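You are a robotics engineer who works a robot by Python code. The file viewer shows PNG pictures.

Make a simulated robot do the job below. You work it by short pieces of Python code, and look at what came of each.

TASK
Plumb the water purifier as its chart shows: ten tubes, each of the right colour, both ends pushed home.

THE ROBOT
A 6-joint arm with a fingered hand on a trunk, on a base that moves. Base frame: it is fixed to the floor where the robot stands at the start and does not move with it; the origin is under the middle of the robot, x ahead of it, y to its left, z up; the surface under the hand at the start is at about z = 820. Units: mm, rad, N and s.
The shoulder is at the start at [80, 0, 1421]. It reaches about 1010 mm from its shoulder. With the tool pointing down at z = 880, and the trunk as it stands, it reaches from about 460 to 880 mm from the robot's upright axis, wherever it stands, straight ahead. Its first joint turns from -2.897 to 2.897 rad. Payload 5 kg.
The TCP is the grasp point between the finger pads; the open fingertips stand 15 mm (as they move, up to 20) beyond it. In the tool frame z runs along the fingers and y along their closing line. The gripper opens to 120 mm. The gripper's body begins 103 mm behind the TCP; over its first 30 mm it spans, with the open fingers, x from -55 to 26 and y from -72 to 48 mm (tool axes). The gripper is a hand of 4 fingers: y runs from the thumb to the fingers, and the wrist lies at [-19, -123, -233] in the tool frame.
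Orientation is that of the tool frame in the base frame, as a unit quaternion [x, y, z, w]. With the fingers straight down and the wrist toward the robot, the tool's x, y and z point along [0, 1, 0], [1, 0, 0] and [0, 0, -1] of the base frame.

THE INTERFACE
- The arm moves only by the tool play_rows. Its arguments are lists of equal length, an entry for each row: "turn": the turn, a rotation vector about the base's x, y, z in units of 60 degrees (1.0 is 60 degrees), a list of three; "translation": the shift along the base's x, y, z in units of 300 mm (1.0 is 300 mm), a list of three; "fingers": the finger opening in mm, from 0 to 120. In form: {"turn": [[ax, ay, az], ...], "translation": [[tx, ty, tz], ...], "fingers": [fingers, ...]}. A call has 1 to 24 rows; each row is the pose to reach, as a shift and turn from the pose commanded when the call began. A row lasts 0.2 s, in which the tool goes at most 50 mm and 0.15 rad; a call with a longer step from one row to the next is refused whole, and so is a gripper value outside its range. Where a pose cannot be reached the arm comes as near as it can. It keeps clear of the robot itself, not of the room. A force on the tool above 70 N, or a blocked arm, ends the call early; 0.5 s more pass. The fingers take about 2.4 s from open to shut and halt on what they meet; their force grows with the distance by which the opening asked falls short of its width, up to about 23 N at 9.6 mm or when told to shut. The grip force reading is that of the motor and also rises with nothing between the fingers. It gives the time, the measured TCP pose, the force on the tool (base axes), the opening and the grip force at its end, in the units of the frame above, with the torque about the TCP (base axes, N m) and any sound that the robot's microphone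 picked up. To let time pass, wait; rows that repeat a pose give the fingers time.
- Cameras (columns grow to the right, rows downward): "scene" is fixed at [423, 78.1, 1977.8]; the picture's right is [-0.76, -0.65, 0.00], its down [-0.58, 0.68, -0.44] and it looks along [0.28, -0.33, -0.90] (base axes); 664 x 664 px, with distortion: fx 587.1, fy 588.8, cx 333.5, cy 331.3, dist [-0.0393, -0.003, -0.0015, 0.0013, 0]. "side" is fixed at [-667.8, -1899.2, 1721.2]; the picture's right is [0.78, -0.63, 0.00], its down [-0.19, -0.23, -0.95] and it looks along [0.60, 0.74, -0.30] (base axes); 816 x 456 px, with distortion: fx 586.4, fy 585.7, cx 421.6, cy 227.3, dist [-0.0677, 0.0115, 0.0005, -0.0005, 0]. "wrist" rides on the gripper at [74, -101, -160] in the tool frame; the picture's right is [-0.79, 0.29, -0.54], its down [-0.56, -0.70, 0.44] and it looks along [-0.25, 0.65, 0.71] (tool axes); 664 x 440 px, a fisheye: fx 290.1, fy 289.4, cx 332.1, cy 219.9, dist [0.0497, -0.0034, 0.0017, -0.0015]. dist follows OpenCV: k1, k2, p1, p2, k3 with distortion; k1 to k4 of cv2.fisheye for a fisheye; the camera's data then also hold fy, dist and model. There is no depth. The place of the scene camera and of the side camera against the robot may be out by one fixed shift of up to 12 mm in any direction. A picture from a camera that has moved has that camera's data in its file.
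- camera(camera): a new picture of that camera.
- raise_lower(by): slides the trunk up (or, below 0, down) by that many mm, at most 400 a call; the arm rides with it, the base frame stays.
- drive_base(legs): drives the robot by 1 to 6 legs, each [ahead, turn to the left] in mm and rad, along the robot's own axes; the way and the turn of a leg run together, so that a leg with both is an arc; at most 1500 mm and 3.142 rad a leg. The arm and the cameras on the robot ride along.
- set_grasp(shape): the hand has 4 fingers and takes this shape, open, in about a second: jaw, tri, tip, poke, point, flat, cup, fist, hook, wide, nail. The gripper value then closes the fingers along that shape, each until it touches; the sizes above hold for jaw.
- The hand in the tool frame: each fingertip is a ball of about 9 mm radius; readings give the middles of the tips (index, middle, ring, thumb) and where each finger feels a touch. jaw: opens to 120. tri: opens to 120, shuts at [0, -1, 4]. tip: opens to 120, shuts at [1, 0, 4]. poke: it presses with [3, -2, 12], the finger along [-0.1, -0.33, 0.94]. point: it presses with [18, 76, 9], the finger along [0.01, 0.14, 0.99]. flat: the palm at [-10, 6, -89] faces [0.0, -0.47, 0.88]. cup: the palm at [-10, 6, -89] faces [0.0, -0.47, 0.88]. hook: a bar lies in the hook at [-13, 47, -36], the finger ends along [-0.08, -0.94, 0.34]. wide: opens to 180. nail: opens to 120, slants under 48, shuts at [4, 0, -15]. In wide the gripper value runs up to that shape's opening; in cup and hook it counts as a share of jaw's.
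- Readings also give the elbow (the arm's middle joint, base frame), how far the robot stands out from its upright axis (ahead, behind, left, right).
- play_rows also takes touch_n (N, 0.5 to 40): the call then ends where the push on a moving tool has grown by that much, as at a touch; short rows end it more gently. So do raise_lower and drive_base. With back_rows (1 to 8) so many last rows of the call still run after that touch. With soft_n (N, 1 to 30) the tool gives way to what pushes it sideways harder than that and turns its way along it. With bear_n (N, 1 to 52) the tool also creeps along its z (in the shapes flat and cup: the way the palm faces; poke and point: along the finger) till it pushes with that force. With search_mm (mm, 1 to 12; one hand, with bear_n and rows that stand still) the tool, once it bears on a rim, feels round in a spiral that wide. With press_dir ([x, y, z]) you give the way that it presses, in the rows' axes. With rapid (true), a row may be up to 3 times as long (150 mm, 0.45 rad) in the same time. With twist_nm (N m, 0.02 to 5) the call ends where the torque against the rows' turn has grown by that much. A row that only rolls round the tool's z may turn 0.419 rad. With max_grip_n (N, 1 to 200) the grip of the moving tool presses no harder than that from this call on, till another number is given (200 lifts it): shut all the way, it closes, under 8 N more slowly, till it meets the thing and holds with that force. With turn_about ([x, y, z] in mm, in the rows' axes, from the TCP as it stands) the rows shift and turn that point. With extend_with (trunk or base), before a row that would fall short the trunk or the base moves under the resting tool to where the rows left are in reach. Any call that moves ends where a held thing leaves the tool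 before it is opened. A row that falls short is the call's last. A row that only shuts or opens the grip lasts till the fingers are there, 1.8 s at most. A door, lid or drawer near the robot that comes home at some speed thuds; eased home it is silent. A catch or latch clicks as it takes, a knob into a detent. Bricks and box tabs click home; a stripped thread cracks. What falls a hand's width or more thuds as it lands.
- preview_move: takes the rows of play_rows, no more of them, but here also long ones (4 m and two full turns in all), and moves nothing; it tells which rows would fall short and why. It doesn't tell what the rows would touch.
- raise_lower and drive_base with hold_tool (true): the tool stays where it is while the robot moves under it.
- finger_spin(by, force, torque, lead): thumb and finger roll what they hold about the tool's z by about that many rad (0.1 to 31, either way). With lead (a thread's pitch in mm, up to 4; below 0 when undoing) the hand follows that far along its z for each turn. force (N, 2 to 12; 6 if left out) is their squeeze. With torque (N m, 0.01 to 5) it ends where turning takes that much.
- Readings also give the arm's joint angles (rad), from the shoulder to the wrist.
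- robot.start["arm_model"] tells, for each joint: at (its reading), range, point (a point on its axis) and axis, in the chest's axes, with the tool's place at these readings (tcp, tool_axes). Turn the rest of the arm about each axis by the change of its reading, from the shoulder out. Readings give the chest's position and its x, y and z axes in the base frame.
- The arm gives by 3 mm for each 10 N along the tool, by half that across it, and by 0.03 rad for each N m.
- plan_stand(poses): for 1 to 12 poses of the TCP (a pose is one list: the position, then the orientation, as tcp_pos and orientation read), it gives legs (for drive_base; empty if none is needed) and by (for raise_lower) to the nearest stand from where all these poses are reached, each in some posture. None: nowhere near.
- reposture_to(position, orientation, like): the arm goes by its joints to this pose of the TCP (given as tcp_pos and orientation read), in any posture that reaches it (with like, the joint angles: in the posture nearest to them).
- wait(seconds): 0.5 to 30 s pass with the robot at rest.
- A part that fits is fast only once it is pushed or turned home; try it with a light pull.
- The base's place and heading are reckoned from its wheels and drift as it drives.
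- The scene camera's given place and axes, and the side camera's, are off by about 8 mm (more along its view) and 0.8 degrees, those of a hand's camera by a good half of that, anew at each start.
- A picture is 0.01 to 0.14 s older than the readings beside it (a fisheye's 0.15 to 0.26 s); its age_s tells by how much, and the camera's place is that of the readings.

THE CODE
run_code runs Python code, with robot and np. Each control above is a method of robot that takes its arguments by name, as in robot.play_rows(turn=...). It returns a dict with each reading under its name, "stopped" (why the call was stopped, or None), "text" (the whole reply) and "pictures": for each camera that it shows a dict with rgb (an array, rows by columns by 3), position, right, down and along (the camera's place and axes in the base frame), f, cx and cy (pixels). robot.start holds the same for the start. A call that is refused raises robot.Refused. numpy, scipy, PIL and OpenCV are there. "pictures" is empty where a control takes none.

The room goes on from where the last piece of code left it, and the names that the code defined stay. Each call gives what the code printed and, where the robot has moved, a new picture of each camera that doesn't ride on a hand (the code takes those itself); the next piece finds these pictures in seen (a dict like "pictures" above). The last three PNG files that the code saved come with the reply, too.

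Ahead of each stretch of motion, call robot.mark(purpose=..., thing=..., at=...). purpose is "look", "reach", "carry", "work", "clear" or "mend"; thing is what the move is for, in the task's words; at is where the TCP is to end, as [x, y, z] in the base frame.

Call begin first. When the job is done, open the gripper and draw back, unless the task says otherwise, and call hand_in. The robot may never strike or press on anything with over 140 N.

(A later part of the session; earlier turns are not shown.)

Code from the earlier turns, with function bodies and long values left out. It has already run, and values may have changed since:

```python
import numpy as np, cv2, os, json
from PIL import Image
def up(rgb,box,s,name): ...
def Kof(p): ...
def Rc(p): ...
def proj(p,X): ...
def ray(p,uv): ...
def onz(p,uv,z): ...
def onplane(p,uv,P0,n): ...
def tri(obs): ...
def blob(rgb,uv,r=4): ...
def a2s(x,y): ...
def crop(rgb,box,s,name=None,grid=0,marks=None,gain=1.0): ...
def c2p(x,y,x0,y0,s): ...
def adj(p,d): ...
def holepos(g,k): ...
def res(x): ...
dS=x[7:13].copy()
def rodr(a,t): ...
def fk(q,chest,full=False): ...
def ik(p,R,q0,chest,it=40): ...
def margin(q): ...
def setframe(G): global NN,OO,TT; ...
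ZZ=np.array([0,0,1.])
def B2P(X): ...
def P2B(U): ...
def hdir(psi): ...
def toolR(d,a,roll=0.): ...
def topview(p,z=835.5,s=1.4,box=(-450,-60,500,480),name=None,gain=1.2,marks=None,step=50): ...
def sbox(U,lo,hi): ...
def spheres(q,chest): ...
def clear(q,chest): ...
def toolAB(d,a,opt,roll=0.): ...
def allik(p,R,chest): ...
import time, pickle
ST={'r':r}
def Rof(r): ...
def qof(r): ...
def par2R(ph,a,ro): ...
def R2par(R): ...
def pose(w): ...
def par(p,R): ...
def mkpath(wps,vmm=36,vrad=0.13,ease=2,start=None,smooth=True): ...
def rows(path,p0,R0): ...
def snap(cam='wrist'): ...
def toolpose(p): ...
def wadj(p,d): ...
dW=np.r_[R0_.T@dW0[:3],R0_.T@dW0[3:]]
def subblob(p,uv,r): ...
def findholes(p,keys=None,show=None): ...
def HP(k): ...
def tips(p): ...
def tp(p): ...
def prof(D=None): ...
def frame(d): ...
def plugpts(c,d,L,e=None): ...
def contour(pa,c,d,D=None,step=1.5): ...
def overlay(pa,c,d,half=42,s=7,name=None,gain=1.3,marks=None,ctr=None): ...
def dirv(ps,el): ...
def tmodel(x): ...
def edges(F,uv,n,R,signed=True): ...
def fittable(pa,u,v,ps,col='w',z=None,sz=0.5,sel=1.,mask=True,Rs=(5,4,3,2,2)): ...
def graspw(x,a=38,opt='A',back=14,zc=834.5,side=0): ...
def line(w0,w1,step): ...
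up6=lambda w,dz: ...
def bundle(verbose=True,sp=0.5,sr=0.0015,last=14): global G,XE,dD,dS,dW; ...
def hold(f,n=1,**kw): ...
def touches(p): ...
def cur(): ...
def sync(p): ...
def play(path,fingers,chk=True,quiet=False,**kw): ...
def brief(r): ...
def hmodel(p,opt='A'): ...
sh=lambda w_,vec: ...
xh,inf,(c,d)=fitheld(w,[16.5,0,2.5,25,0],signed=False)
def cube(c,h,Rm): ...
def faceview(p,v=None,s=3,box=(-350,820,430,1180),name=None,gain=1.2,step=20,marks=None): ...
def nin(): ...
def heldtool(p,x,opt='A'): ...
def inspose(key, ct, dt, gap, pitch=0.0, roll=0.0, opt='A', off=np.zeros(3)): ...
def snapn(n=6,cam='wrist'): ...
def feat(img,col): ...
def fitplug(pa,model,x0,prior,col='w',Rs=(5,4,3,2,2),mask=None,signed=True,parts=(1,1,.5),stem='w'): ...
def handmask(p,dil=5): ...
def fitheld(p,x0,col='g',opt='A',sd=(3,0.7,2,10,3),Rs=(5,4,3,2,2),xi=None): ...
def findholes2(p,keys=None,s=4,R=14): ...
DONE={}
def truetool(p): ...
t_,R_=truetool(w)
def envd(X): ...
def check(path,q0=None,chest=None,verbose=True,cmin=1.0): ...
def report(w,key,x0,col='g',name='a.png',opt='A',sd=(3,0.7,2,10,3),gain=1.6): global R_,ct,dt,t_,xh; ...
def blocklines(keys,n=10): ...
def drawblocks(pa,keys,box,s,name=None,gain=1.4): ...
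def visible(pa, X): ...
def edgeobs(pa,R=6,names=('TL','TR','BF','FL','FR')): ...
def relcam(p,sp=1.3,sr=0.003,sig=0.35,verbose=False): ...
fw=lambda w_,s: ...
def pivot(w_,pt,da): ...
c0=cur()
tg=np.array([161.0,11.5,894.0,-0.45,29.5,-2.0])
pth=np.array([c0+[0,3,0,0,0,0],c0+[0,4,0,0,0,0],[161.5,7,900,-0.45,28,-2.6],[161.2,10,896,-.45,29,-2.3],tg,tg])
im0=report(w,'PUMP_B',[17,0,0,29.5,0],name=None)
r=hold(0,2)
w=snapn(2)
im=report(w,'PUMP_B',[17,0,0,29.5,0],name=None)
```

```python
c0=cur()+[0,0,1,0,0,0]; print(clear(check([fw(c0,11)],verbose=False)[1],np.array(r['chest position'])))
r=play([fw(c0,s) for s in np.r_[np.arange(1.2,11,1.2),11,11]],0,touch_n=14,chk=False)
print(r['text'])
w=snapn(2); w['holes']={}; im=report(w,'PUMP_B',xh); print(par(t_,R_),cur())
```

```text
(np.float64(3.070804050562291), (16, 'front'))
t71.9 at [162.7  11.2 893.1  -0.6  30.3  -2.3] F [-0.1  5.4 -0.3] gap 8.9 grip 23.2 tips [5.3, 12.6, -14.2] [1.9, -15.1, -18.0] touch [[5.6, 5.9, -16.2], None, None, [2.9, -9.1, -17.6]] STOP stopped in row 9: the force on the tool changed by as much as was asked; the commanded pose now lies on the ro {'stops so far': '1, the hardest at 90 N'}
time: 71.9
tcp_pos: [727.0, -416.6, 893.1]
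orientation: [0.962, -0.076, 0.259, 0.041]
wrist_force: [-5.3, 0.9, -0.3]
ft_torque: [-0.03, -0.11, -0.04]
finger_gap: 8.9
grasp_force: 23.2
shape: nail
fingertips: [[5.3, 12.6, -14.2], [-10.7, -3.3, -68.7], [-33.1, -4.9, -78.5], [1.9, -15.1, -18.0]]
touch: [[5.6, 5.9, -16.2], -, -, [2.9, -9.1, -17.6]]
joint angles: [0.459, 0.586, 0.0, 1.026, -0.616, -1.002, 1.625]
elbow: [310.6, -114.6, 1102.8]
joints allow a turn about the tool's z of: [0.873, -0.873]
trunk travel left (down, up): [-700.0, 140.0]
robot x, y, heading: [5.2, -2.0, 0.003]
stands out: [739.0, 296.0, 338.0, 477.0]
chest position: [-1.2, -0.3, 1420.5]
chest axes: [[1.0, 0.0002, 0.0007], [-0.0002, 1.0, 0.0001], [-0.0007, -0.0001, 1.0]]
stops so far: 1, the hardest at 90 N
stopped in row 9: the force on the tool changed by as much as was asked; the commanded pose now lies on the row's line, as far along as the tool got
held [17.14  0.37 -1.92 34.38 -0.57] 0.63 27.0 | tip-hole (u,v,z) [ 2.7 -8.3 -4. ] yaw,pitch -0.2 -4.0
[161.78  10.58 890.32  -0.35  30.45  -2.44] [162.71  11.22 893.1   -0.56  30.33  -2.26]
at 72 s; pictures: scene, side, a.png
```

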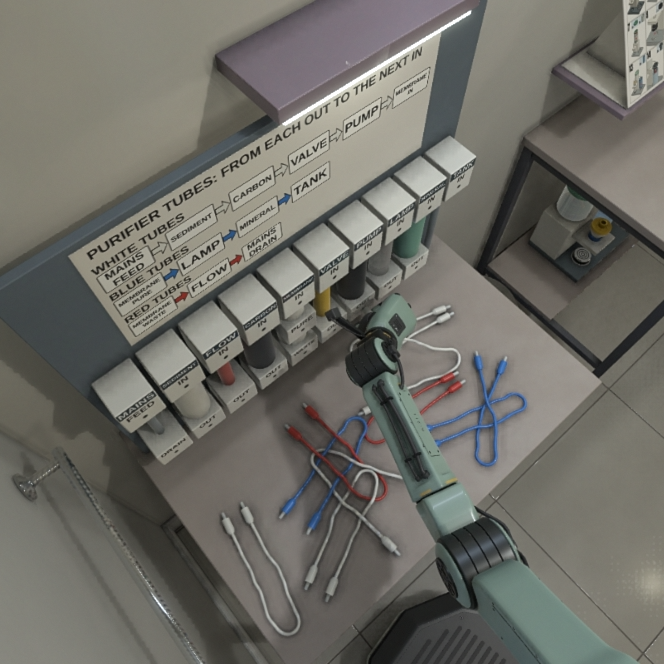

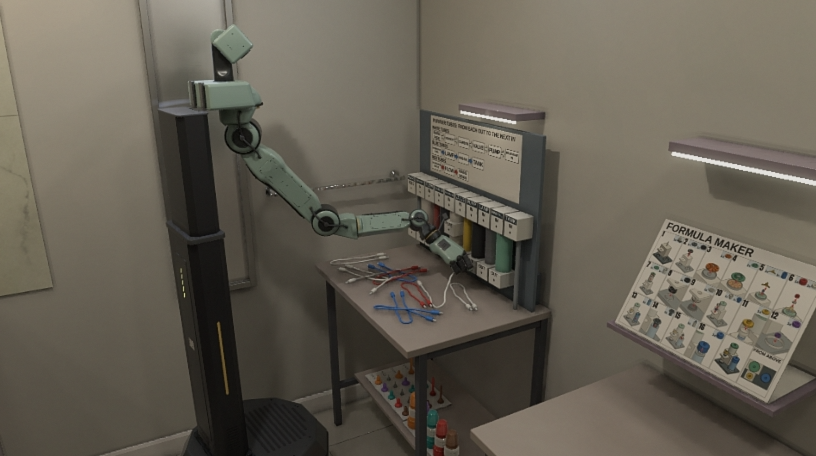

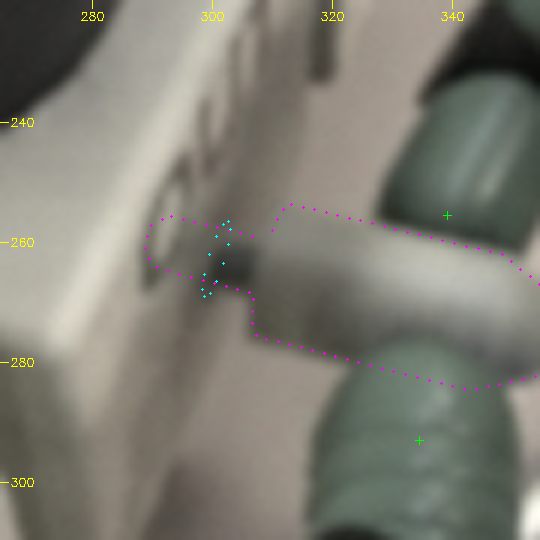

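```python
ST['cmd']=np.array([161.0,8.0,894.5,-0.45,29.5,-2.0]); c0=cur()
for s in (7,10,13):
    p_=fw(c0,s)
    r=play(np.r_[line(cur(),p_,2.0),[p_]*2],0,chk=False)
    w=snapn(2); w['holes']={}
    im=report(w,'PUMP_B',xh,name=None); print(par(t_,R_),cur())
    if np.linalg.norm(r['mean force'])>26 or 'sound' in r['text'] or 'click' in r['text']: break
print(r['text'])
Image.fromarray(im).save('a.png')
```

```text
t73.1 at [163.8   7.8 893.2  -0.7  30.3  -2.2] F [ 0.5 17.1 -1.9] mean [-0.  17.  -1.3] gap 9.3 grip 23.5 tips [5.3, 12.6, -14.2] [-0.2, -14.3, -17.8] touch [[4.5, 5.7, -15.5], None, None, [2.2, -8.2, -18.4]] {'stops so far': '1, the hardest at 90 N'}
held [16.95  0.34 -2.04 36.98 -0.96] 0.8 18.0 | tip-hole (u,v,z) [ 3.2 -8.6 -5.2] yaw,pitch -0.2 -6.5
[161.95   9.16 890.94  -0.67  30.46  -2.36] [161.02   1.   894.5   -0.45  29.5   -2.  ]
t74.0 at [162.4   6.1 894.3  -0.7  30.4  -2.2] F [-2.9 20.  -1.2] mean [-2.3 20.2 -0.7] gap 9.4 grip 22.9 tips [5.3, 12.6, -14.2] [-1.4, -14.9, -17.9] touch [[3.8, 6.3, -15.2], None, None, [0.2, -8.3, -19.6]] {'stops so far': '1, the hardest at 90 N'}
held [15.62  0.53 -2.85 37.94 -1.2 ] 0.89 22.0 | tip-hole (u,v,z) [ 3.  -9.2 -5. ] yaw,pitch -0.4 -7.5
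[161.98   6.82 890.92  -0.68  30.46  -2.4 ] [161.03  -2.   894.5   -0.45  29.5   -2.  ]
t74.9 at [162.9   3.9 891.7  -0.7  30.4  -2.2] F [-2.4 22.3 -0.5] mean [-2.3 22.4 -0.6] gap 9.4 grip 23.3 tips [5.3, 12.6, -14.2] [-1.6, -15.4, -19.0] touch [[5.4, 6.2, -16.1], None, None, [-0.9, -7.3, -19.2]] {'stops so far': '1, the hardest at 90 N'}
held [13.27  0.58 -2.64 35.06 -0.94] 0.84 26.0 | tip-hole (u,v,z) [ 2.9 -8.9 -3.3] yaw,pitch -0.2 -4.7
[162.02   4.4  890.77  -0.66  30.43  -2.41] [161.03  -5.   894.5   -0.45  29.5   -2.  ]
time: 74.9
tcp_pos: [734.2, -417.9, 891.7]
orientation: [0.962, -0.077, 0.26, 0.041]
wrist_force: [-21.6, 5.9, -0.5]
mean force: [-21.75, 5.79, -0.57]
ft_torque: [-0.11, -0.36, -0.09]
finger_gap: 9.4
grasp_force: 23.3
shape: nail
fingertips: [[5.3, 12.6, -14.2], [-10.7, -3.3, -68.7], [-33.1, -4.9, -78.5], [-1.6, -15.4, -19.0]]
touch: [[5.4, 6.2, -16.1], -, -, [-0.9, -7.3, -19.2]]
joint angles: [0.454, 0.618, 0.0, 0.969, -0.632, -0.988, 1.651]
elbow: [320.4, -115.7, 1110.0]
joints allow a turn about the tool's z of: [0.698, -0.873]
trunk travel left (down, up): [-700.0, 140.0]
robot x, y, heading: [5.0, -2.0, 0.003]
stands out: [747.0, 296.0, 338.0, 478.0]
chest position: [-2.3, 0.7, 1421.8]
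chest axes: [[1.0, -0.0001, 0.0023], [0.0001, 1.0, -0.0005], [-0.0023, 0.0005, 1.0]]
stops so far: 1, the hardest at 90 N
at 75 s; pictures: scene, side, a.png
```

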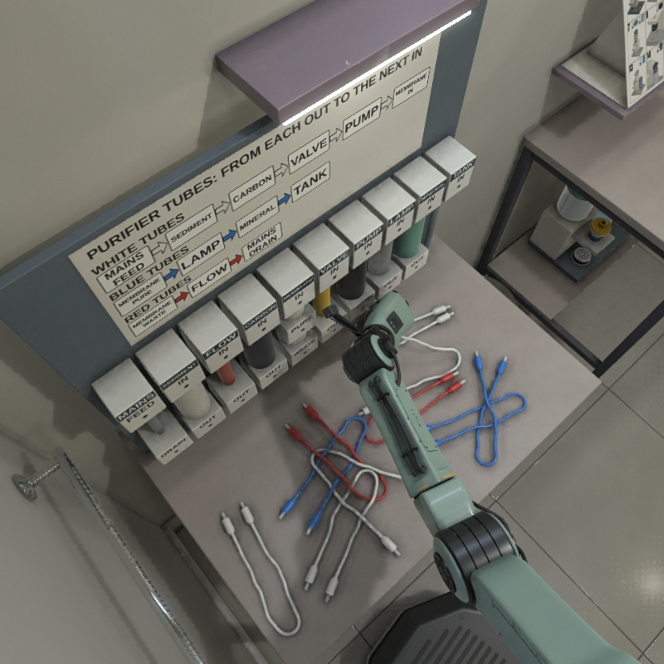

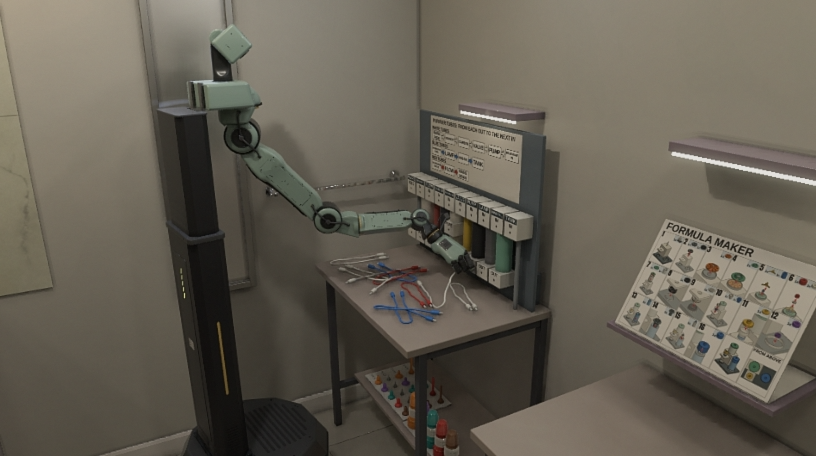

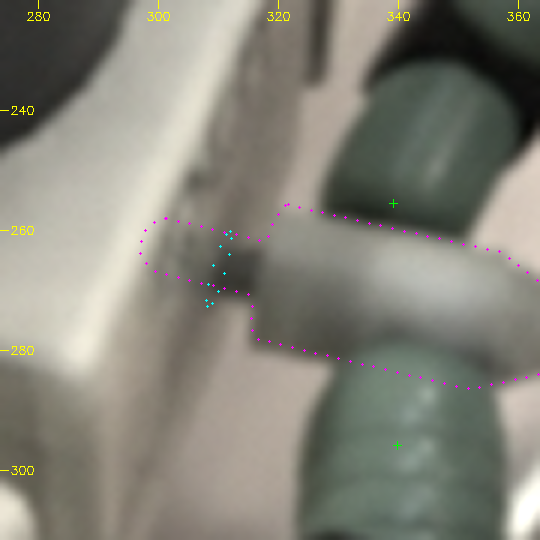

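```python
c0=cur()
for s in (-10,-14,-17):
    p_=fw(c0,s)
    r=play(np.r_[line(cur(),p_,3.5),[p_]*2],0,chk=False)
    w=snapn(2); w['holes']={}
    im=report(w,'PUMP_B',xh,name=None); print(par(t_,R_),cur())
    if -np.array(r['mean force'])@nin()<-7: break
Image.fromarray(im).save('a.png')
```

```text
t76.0 at [161.8   7.  893.2  -0.4  30.3  -2.3] F [ 0.8  4.5 -2.9] mean [ 0.6  4.4 -2.1] gap 8.2 grip 22.9 tips [5.3, 12.6, -14.2] [-1.1, -15.6, -17.8] touch [[5.5, 5.7, -16.1], None, None, [-0.6, -8.0, -19.4]] {'stops so far': '1, the hardest at 90 N'}
held [14.35  0.64 -2.86 36.73 -1.09] 0.67 20.0 | tip-hole (u,v,z) [ 2.1 -9.  -3.9] yaw,pitch -0.5 -6.3
[161.37   5.91 891.28  -0.46  30.42  -2.39] [161.01   5.   894.5   -0.45  29.5   -2.  ]
t76.9 at [161.1   6.9 893.7  -0.3  30.3  -2.3] F [ 1.7 -2.4 -1. ] mean [ 0.5 -2.6 -1.2] gap 7.7 grip 22.9 tips [5.3, 12.6, -14.2] [0.1, -15.5, -18.7] touch [[6.2, 6.5, -14.8], None, None, [1.0, -9.3, -17.5]] {'stops so far': '1, the hardest at 90 N'}
held [14.74  0.56 -2.43 34.65 -0.69] 0.72 21.0 | tip-hole (u,v,z) [ 1.9 -8.5 -2.6] yaw,pitch -0.3 -4.3
[161.02   7.02 891.32  -0.39  30.37  -2.35] [161.     9.   894.5   -0.45  29.5   -2.  ]
t77.6 at [162.1   8.1 894.5  -0.6  30.2  -2.3] F [-0.4 -8.2 -1. ] mean [-0.1 -6.5 -1.7] gap 7.2 grip 23.0 tips [5.0, 11.7, -14.3] [0.1, -15.2, -17.1] touch [[6.0, 6.3, -15.3], None, None, [0.8, -7.5, -17.7]] {'stops so far': '1, the hardest at 90 N'}
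held [14.56  0.62 -2.66 35.17 -0.82] 0.71 15.0 | tip-hole (u,v,z) [ 1.4 -7.9 -3.4] yaw,pitch -0.6 -4.9
[160.88   7.75 891.29  -0.2   30.28  -2.44] [160.99  12.   894.5   -0.45  29.5   -2.  ]
at 78 s; pictures: scene, side, a.png
```

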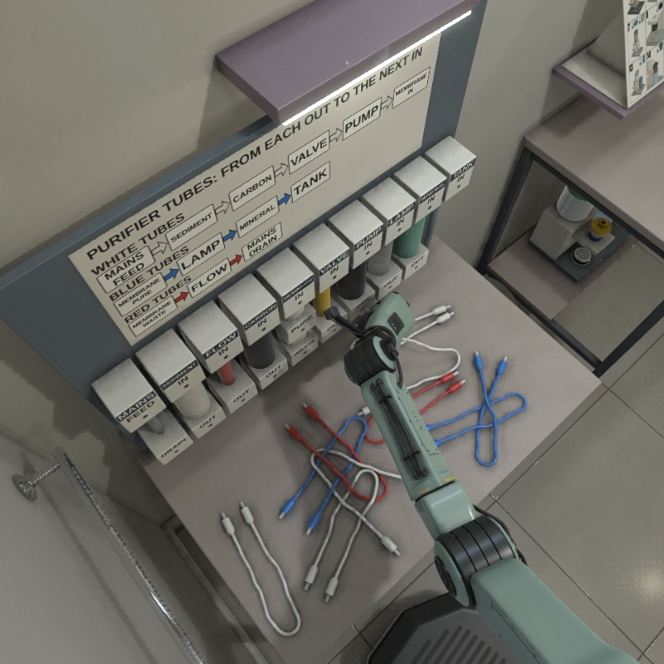

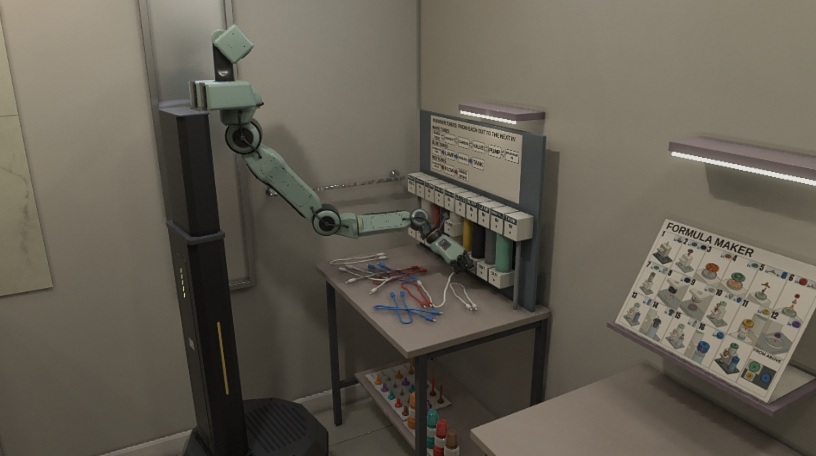

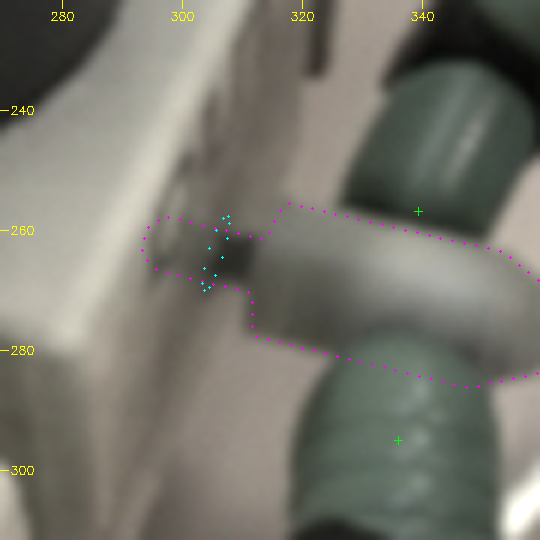

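```python
c0=cur()
for s in (-2.5,-5):
    p_=fw(c0,s)
    r=play([p_]*4,0,chk=False)
    w=snapn(2); w['holes']={}
    im=report(w,'PUMP_B',xh,name=None); print(par(t_,R_),cur())
    if -np.array(r['mean force'])@nin()>-7.5: break
Image.fromarray(im).save('a.png')
```

```text
t78.5 at [162.4  15.3 895.4  -0.4  30.3  -2.3] F [-0.7  0.5  1.2] mean [-0.1 -0.6  0. ] gap 7.5 grip 23.0 tips [5.6, 11.8, -15.2] [0.3, -14.7, -18.0] touch [[5.3, 6.8, -16.1], None, None, [0.1, -8.1, -17.7]] {'stops so far': '1, the hardest at 90 N'}
held [13.89  0.63 -2.42 38.18 -0.9 ] 0.6 37.0 | tip-hole (u,v,z) [ 2.3 -0.2 -2.6] yaw,pitch -0.4 -7.8
[161.45  14.57 892.71  -0.3   30.39  -2.44] [160.98  14.5  894.5   -0.45  29.5   -2.  ]
at 79 s; pictures: scene, side, a.png
```

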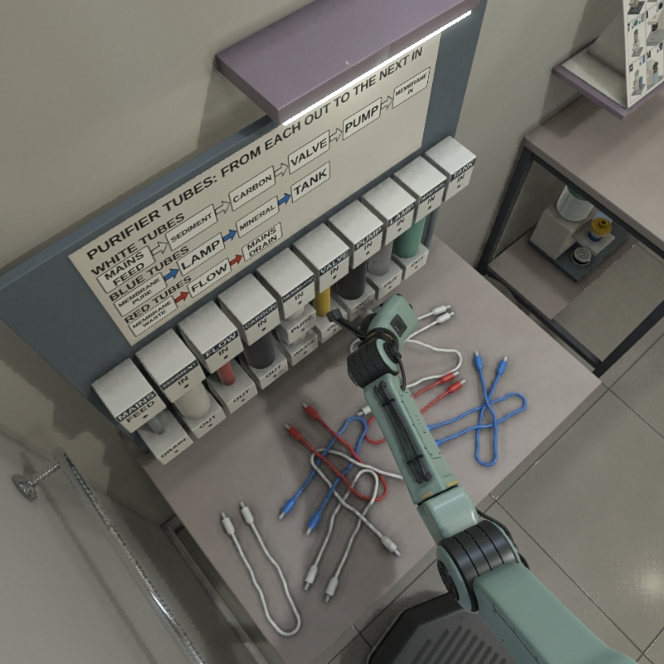

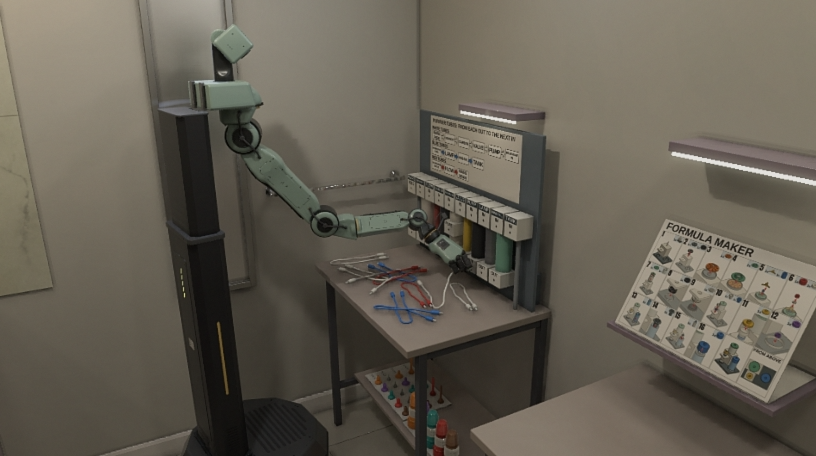

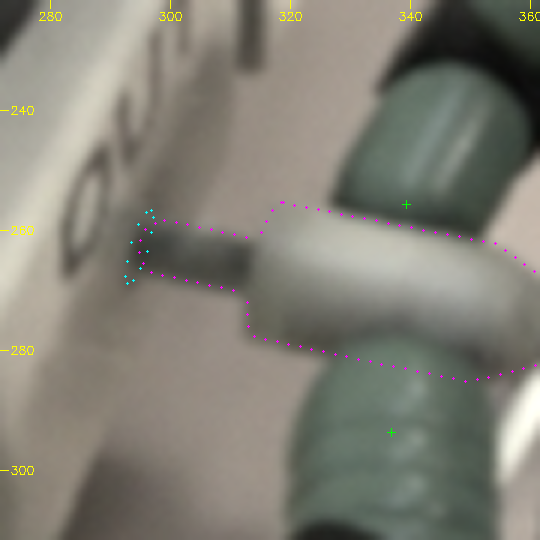

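```python
def rotabout(w_,P,dyaw=0,da=0,droll=0):
    p,R=pose(w_); w2=np.array(w_,float)+[0,0,0,dyaw,da,droll]; R2=par2R(*w2[3:]); return np.r_[B2P(P+R2@R.T@(p-P)),w2[3:]]
def wrench(r,key,depth=4,tcp=None):
    F=np.array(r.get('mean force',r['wrist_force'])); T=np.array(r['ft_torque'])*1000; p=np.array(r['tcp_pos']) if tcp is None else tcp
    M=T-np.cross(HP(key)+depth*nin()-p,F); B=np.array([nin(),np.cross(ZZ,nin()),ZZ])
    return (B@F).round(1),(B@M).round(0)
c0=rotabout(cur(),HP('PUMP_B'),dyaw=-3.5); print(c0)
r=play([c0],0,chk=False)
for s,du in ((4,0),(8,-0.3),(12,-0.8),(16,-1.5)):
    p_=fw(c0,s)+[du,0,0,0,0,0]
    cl=clear(check([p_],verbose=False)[1],np.array(r['chest position'])); 
    r=play(np.r_[line(cur(),p_,2.0),[p_]*2],0,chk=False); print(cl,'F,M (in,left,up)',*wrench(r,'PUMP_B'))
    w=snapn(2); w['holes']={}
    im=report(w,'PUMP_B',[14,0.6,-2.4,30,-4],name=None); print(par(t_,R_),cur())
    if np.linalg.norm(r['mean force'])>12 or 'sound' in r['text'] or 'click' in r['text']: break
Image.fromarray(im).save('a.png')
```

```text
[159.66  14.68 894.5   -3.95  29.5   -2.  ]
t79.7 at [160.   14.3 895.2  -3.9  30.5  -2.2] F [-0.3  0.5 -0.3] gap 8.0 grip 23.2 tips [5.6, 11.8, -15.2] [0.3, -14.7, -18.0] touch [[4.9, 5.4, -16.4], None, None, [1.1, -8.4, -18.2]] {'stops so far': '1, the hardest at 90 N'}
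t80.5 at [160.9  11.1 895.   -4.   30.4  -2.1] F [ 0.9  3.4 -0.5] mean [ 0.9  2.6 -0.7] gap 8.0 grip 23.0 tips [5.6, 11.8, -15.2] [0.3, -14.7, -18.0] touch [[5.2, 6.3, -16.4], None, None, [1.0, -8.3, -18.0]] {'stops so far': '1, the hardest at 90 N'}
(np.float64(12.090996944399237), (14, 'front')) F,M (in,left,up) [-2.6 -0.9 -0.7] [-16.  -8.   1.]
held [14.22  0.67 -2.48 34.88 -4.44] 0.57 29.0 | tip-hole (u,v,z) [ 1.3 -3.5 -2.2] yaw,pitch -0.6 -4.6
[160.85  11.82 891.59  -3.86  30.4   -2.36] [159.67  10.68 894.5   -3.95  29.5   -2.  ]
t81.6 at [161.1   7.5 894.3  -4.   30.4  -2.1] F [ 2.7  2.6 -0.9] mean [ 2.1  3.4 -0.5] gap 8.0 grip 23.2 tips [5.6, 11.8, -15.2] [0.3, -14.7, -18.0] touch [[5.6, 5.8, -15.9], None, None, [1.3, -8.0, -19.0]] {'stops so far': '1, the hardest at 90 N'}
(np.float64(8.091050448704348), (14, 'front')) F,M (in,left,up) [-3.4 -2.1 -0.5] [ 29.  -9. -14.]
held [13.93  0.63 -2.25 32.83 -4.12] 0.54 24.0 | tip-hole (u,v,z) [ 1.  -6.4 -1.8] yaw,pitch -0.3 -2.6
[160.41   8.55 891.17  -3.89  30.37  -2.27] [159.38   6.68 894.5   -3.95  29.5   -2.  ]
t82.7 at [161.2   6.7 895.3  -4.1  30.4  -2.1] F [ 1.8  9.2 -1.3] mean [ 1.8  9.5 -0.8] gap 8.1 grip 22.1 tips [5.6, 11.8, -15.2] [-1.1, -14.4, -17.6] touch [[5.4, 5.6, -16.1], None, None, [-0.1, -7.7, -19.4]] {'stops so far': '1, the hardest at 90 N'}
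(np.float64(4.0911316690824435), (14, 'front')) F,M (in,left,up) [-9.5 -1.8 -0.8] [ 34. -41. -13.]
held [13.88  0.53 -2.54 33.57 -4.08] 0.51 22.0 | tip-hole (u,v,z) [ 1.2 -8.1 -2.6] yaw,pitch -0.1 -3.3
[160.52   6.33 890.92  -3.99  30.44  -2.22] [158.89   2.68 894.5   -3.95  29.5   -2.  ]
t83.8 at [160.1   2.1 893.7  -4.2  30.3  -2. ] F [ 3.3  8.5 -1.9] mean [ 3.2  9.4 -1.3] gap 8.1 grip 23.0 tips [5.6, 11.8, -15.2] [-1.1, -14.4, -17.6] touch [[4.4, 6.9, -15.7], None, None, [0.0, -8.0, -19.4]] {'heard': 'snap', 'stops so far': '1, the hardest at 90 N'}
(np.float64(0.09142799528899204), (14, 'front')) F,M (in,left,up) [-9.4 -3.2 -1.3] [-33. -26. -43.]
held [13.67  0.69 -2.82 31.73 -4.32] 0.38 14.0 | tip-hole (u,v,z) [  1.  -11.5  -2. ] yaw,pitch -0.3 -1.3
[160.32   2.64 890.33  -4.09  30.57  -2.25] [158.2   -1.32 894.5   -3.95  29.5   -2.  ]
at 84 s; pictures: scene, side, a.png
```

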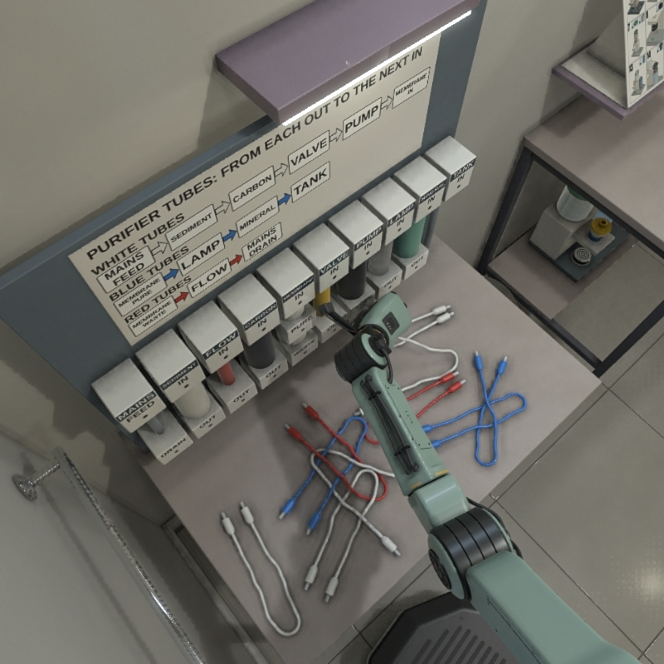

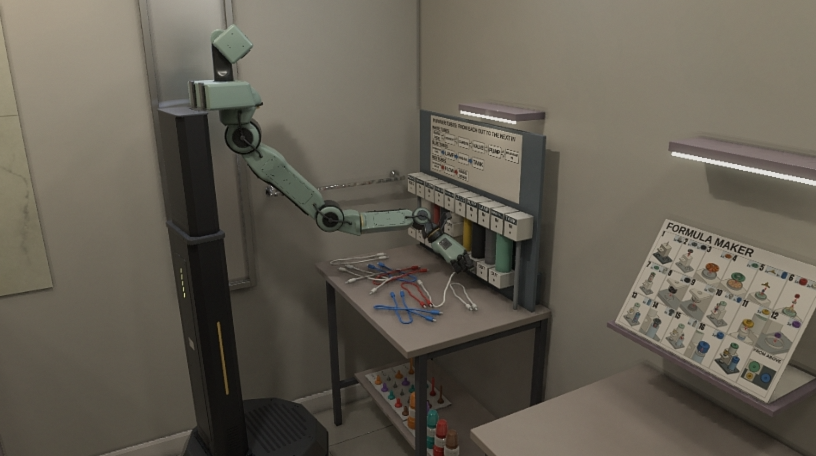

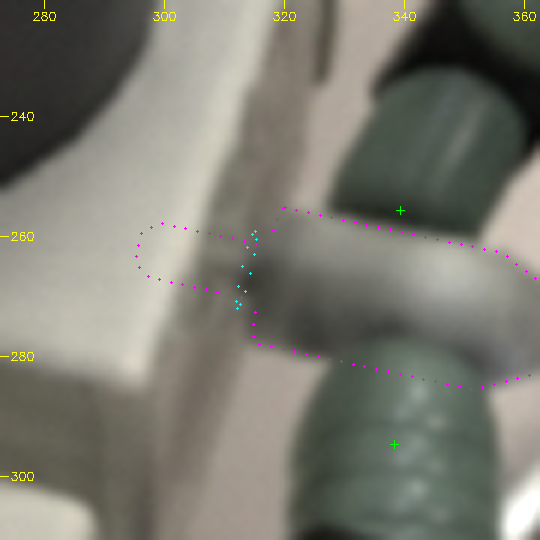

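```python
c0=cur()
for s,du in ((2,0),(-8.5,1.2)):
    p_=fw(c0,s)+[du,0,0,0,0,0]
    r=play(np.r_[line(cur(),p_,3.5),[p_]*2],0,chk=False); print('F,M (in,left,up)',*wrench(r,'PUMP_B'))
    w=snapn(2); w['holes']={}
    im=report(w,'PUMP_B',xh,name=None); print(par(t_,R_),cur())
Image.fromarray(im).save('a.png')
```

```text
t84.5 at [160.3   1.4 892.9  -4.2  30.3  -2. ] F [ 4.6  8.8 -0.7] mean [ 4.8  9.7 -1.3] gap 8.1 grip 23.2 tips [5.6, 11.8, -15.2] [-1.1, -14.4, -17.6] touch [[5.1, 7.5, -15.8], None, None, [0.1, -8.3, -18.7]] {'stops so far': '1, the hardest at 90 N'}
F,M (in,left,up) [-9.6 -4.8 -1.3] [ -2.  -3. -48.]
held [13.9   0.67 -2.73 31.92 -4.32] 0.51 12.0 | tip-hole (u,v,z) [  0.6 -13.3  -1.8] yaw,pitch -0.3 -1.6
[159.86   1.06 890.73  -4.08  30.46  -2.15] [158.2   -3.32 894.5   -3.95  29.5   -2.  ]
t85.8 at [159.2   4.4 892.9  -3.9  30.2  -2.2] F [ 3.2 -7.4 -0.1] mean [ 3.2 -6.9  0.3] gap 7.4 grip 22.9 tips [5.5, 12.4, -13.9] [1.6, -15.2, -17.9] touch [[4.6, 7.1, -14.8], None, None, [2.2, -7.8, -17.3]] {'stops so far': '1, the hardest at 90 N'}
F,M (in,left,up) [ 6.9 -3.2  0.3] [28.  3. 32.]
held [14.54  0.73 -3.06 29.5  -3.9 ] 0.51 14.0 | tip-hole (u,v,z) [ -0.2 -13.1   0.1] yaw,pitch -0.4 0.8
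[159.09   3.18 890.87  -3.71  30.46  -2.26] [159.38   7.18 894.5   -3.95  29.5   -2.  ]
at 86 s; pictures: scene, side, a.png
```

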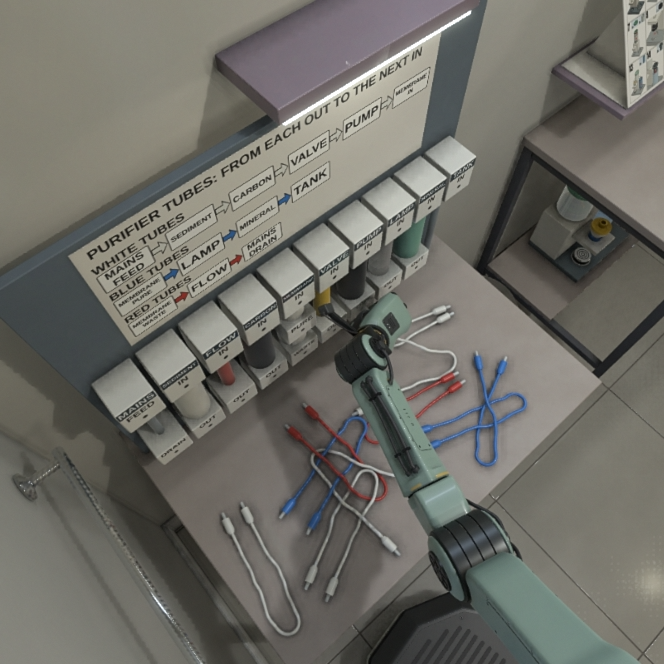

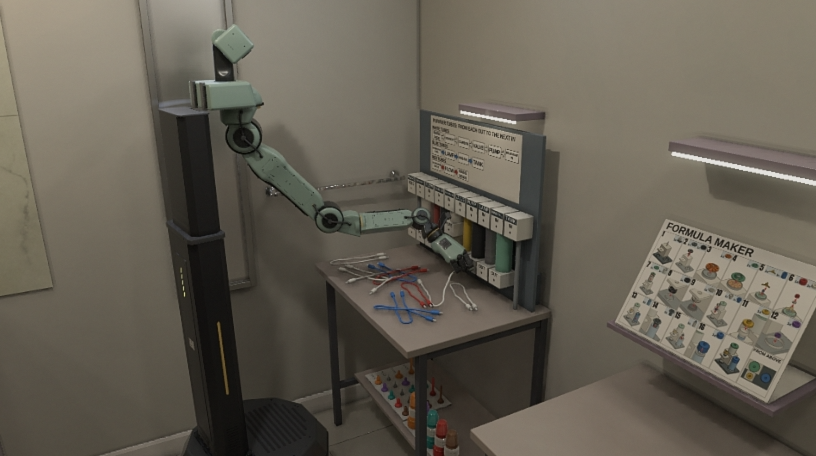

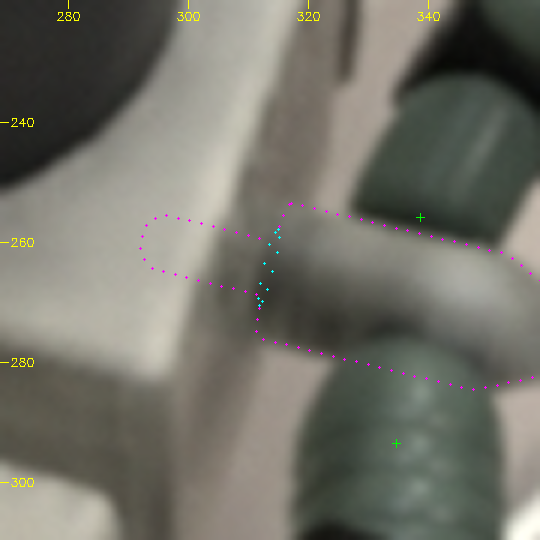

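```python
p_=np.array([159.3,-7.0,894.3,-3.95,29.5,-2.])
r=play(np.r_[line(cur(),p_,3.5),[p_]*2],0,chk=False); print('F,M (in,left,up)',*wrench(r,'PUMP_B'))
w=snapn(2); w['holes']={}
im=report(w,'PUMP_B',xh); print(par(t_,R_),cur())
```

```text
t87.3 at [160.9   0.9 892.1  -4.2  30.4  -2.1] F [ 0.5 15.1  0.2] mean [ 0.3 15.3 -0.3] gap 8.7 grip 22.9 tips [4.7, 12.0, -15.4] [-0.6, -14.2, -17.9] touch [[4.9, 6.4, -15.8], None, None, [0.0, -7.8, -19.2]] {'stops so far': '1, the hardest at 90 N'}
F,M (in,left,up) [-15.3  -0.3  -0.3] [  -1.   -7. -111.]
held [14.28  0.7  -2.87 31.16 -4.19] 0.58 13.0 | tip-hole (u,v,z) [  1.3 -14.   -2.2] yaw,pitch -0.2 -0.8
[160.4    0.4  889.65  -4.06  30.48  -2.31] [159.3   -7.   894.3   -3.95  29.5   -2.  ]
at 87 s; pictures: scene, side, a.png
```

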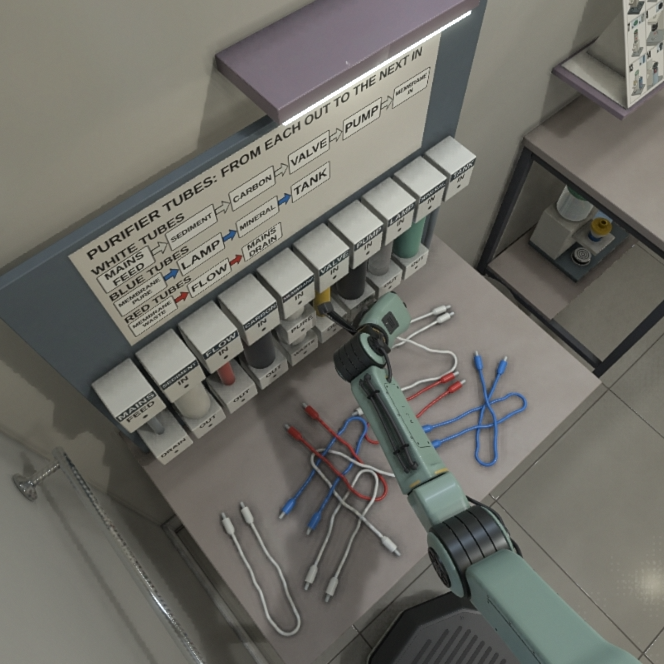

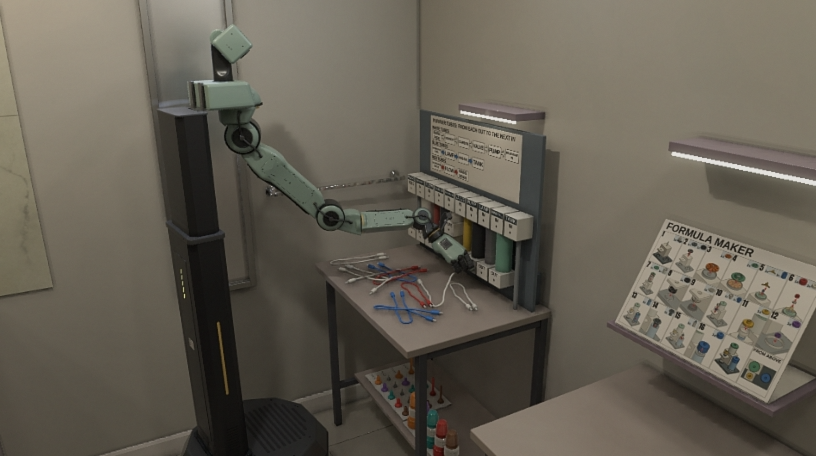

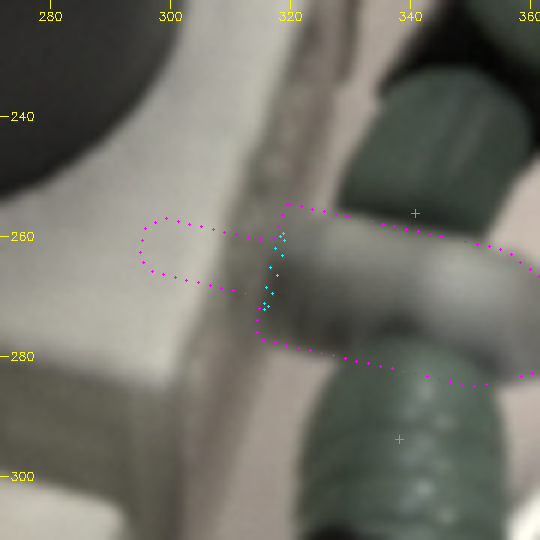

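```python
DONE['PUMP_B']='w'
wheld=w
robot.mark(purpose="clear",thing="white tube's plug in PUMP OUT",at=P2B([150,110,985]).tolist())
c0=cur()
pth=np.r_[[fw(c0,-5),fw(c0,-8),fw(c0,-8)],mkpath([[159,15,925,-4,30,-2],[150,70,970,10,25,0],[140,130,990,30,20,0]],start=fw(c0,-8),vmm=25,ease=1)]
r=play(pth,[0,20,28]+[70]*(len(pth)-3),chk=False)
time.sleep(0.3); w=snapn(2); print(findholes2(w))
# where would a plug held the other way round show in the wrist picture?
ims=[]
for a in (30,40,48):
    c,d=hmodel(wheld,'B')([19,0,0,a,0]); ims.append(overlay(wadj(wheld,dW),c,d,half=50,s=4,gain=1.5))
Image.fromarray(np.hstack(ims)).save('a.png')
S=snapn(3,'scene'); topview(adj(S,dS),z=826,name='b.png')
crop(w['rgb'],(0,0,664,440),1.5,'c.png',gain=1.2)
```

```text
t90.3 at [141.3 130.  991.2  30.2  21.1  -0.4] F [ 0.3 -0.5  0.2] gap 70.2 grip 0.1 tips [-0.5, 43.8, 2.7] [0.4, -44.5, 2.9] {'stops so far': '1, the hardest at 90 N'}
{'VALVE_T': ([-2.8, -0.5], 0.95), 'MEM_B': ([-4.5, -5.3], 0.69), 'VALVE_B': ([-2.9, -2.5], 0.66), 'LAMP_B': ([-4.7, 2.7], 0.51), 'MEM_M': ([-4.4, -3.0], 0.8)}
at 90 s; pictures: scene, side, a.png, b.png, c.png
```

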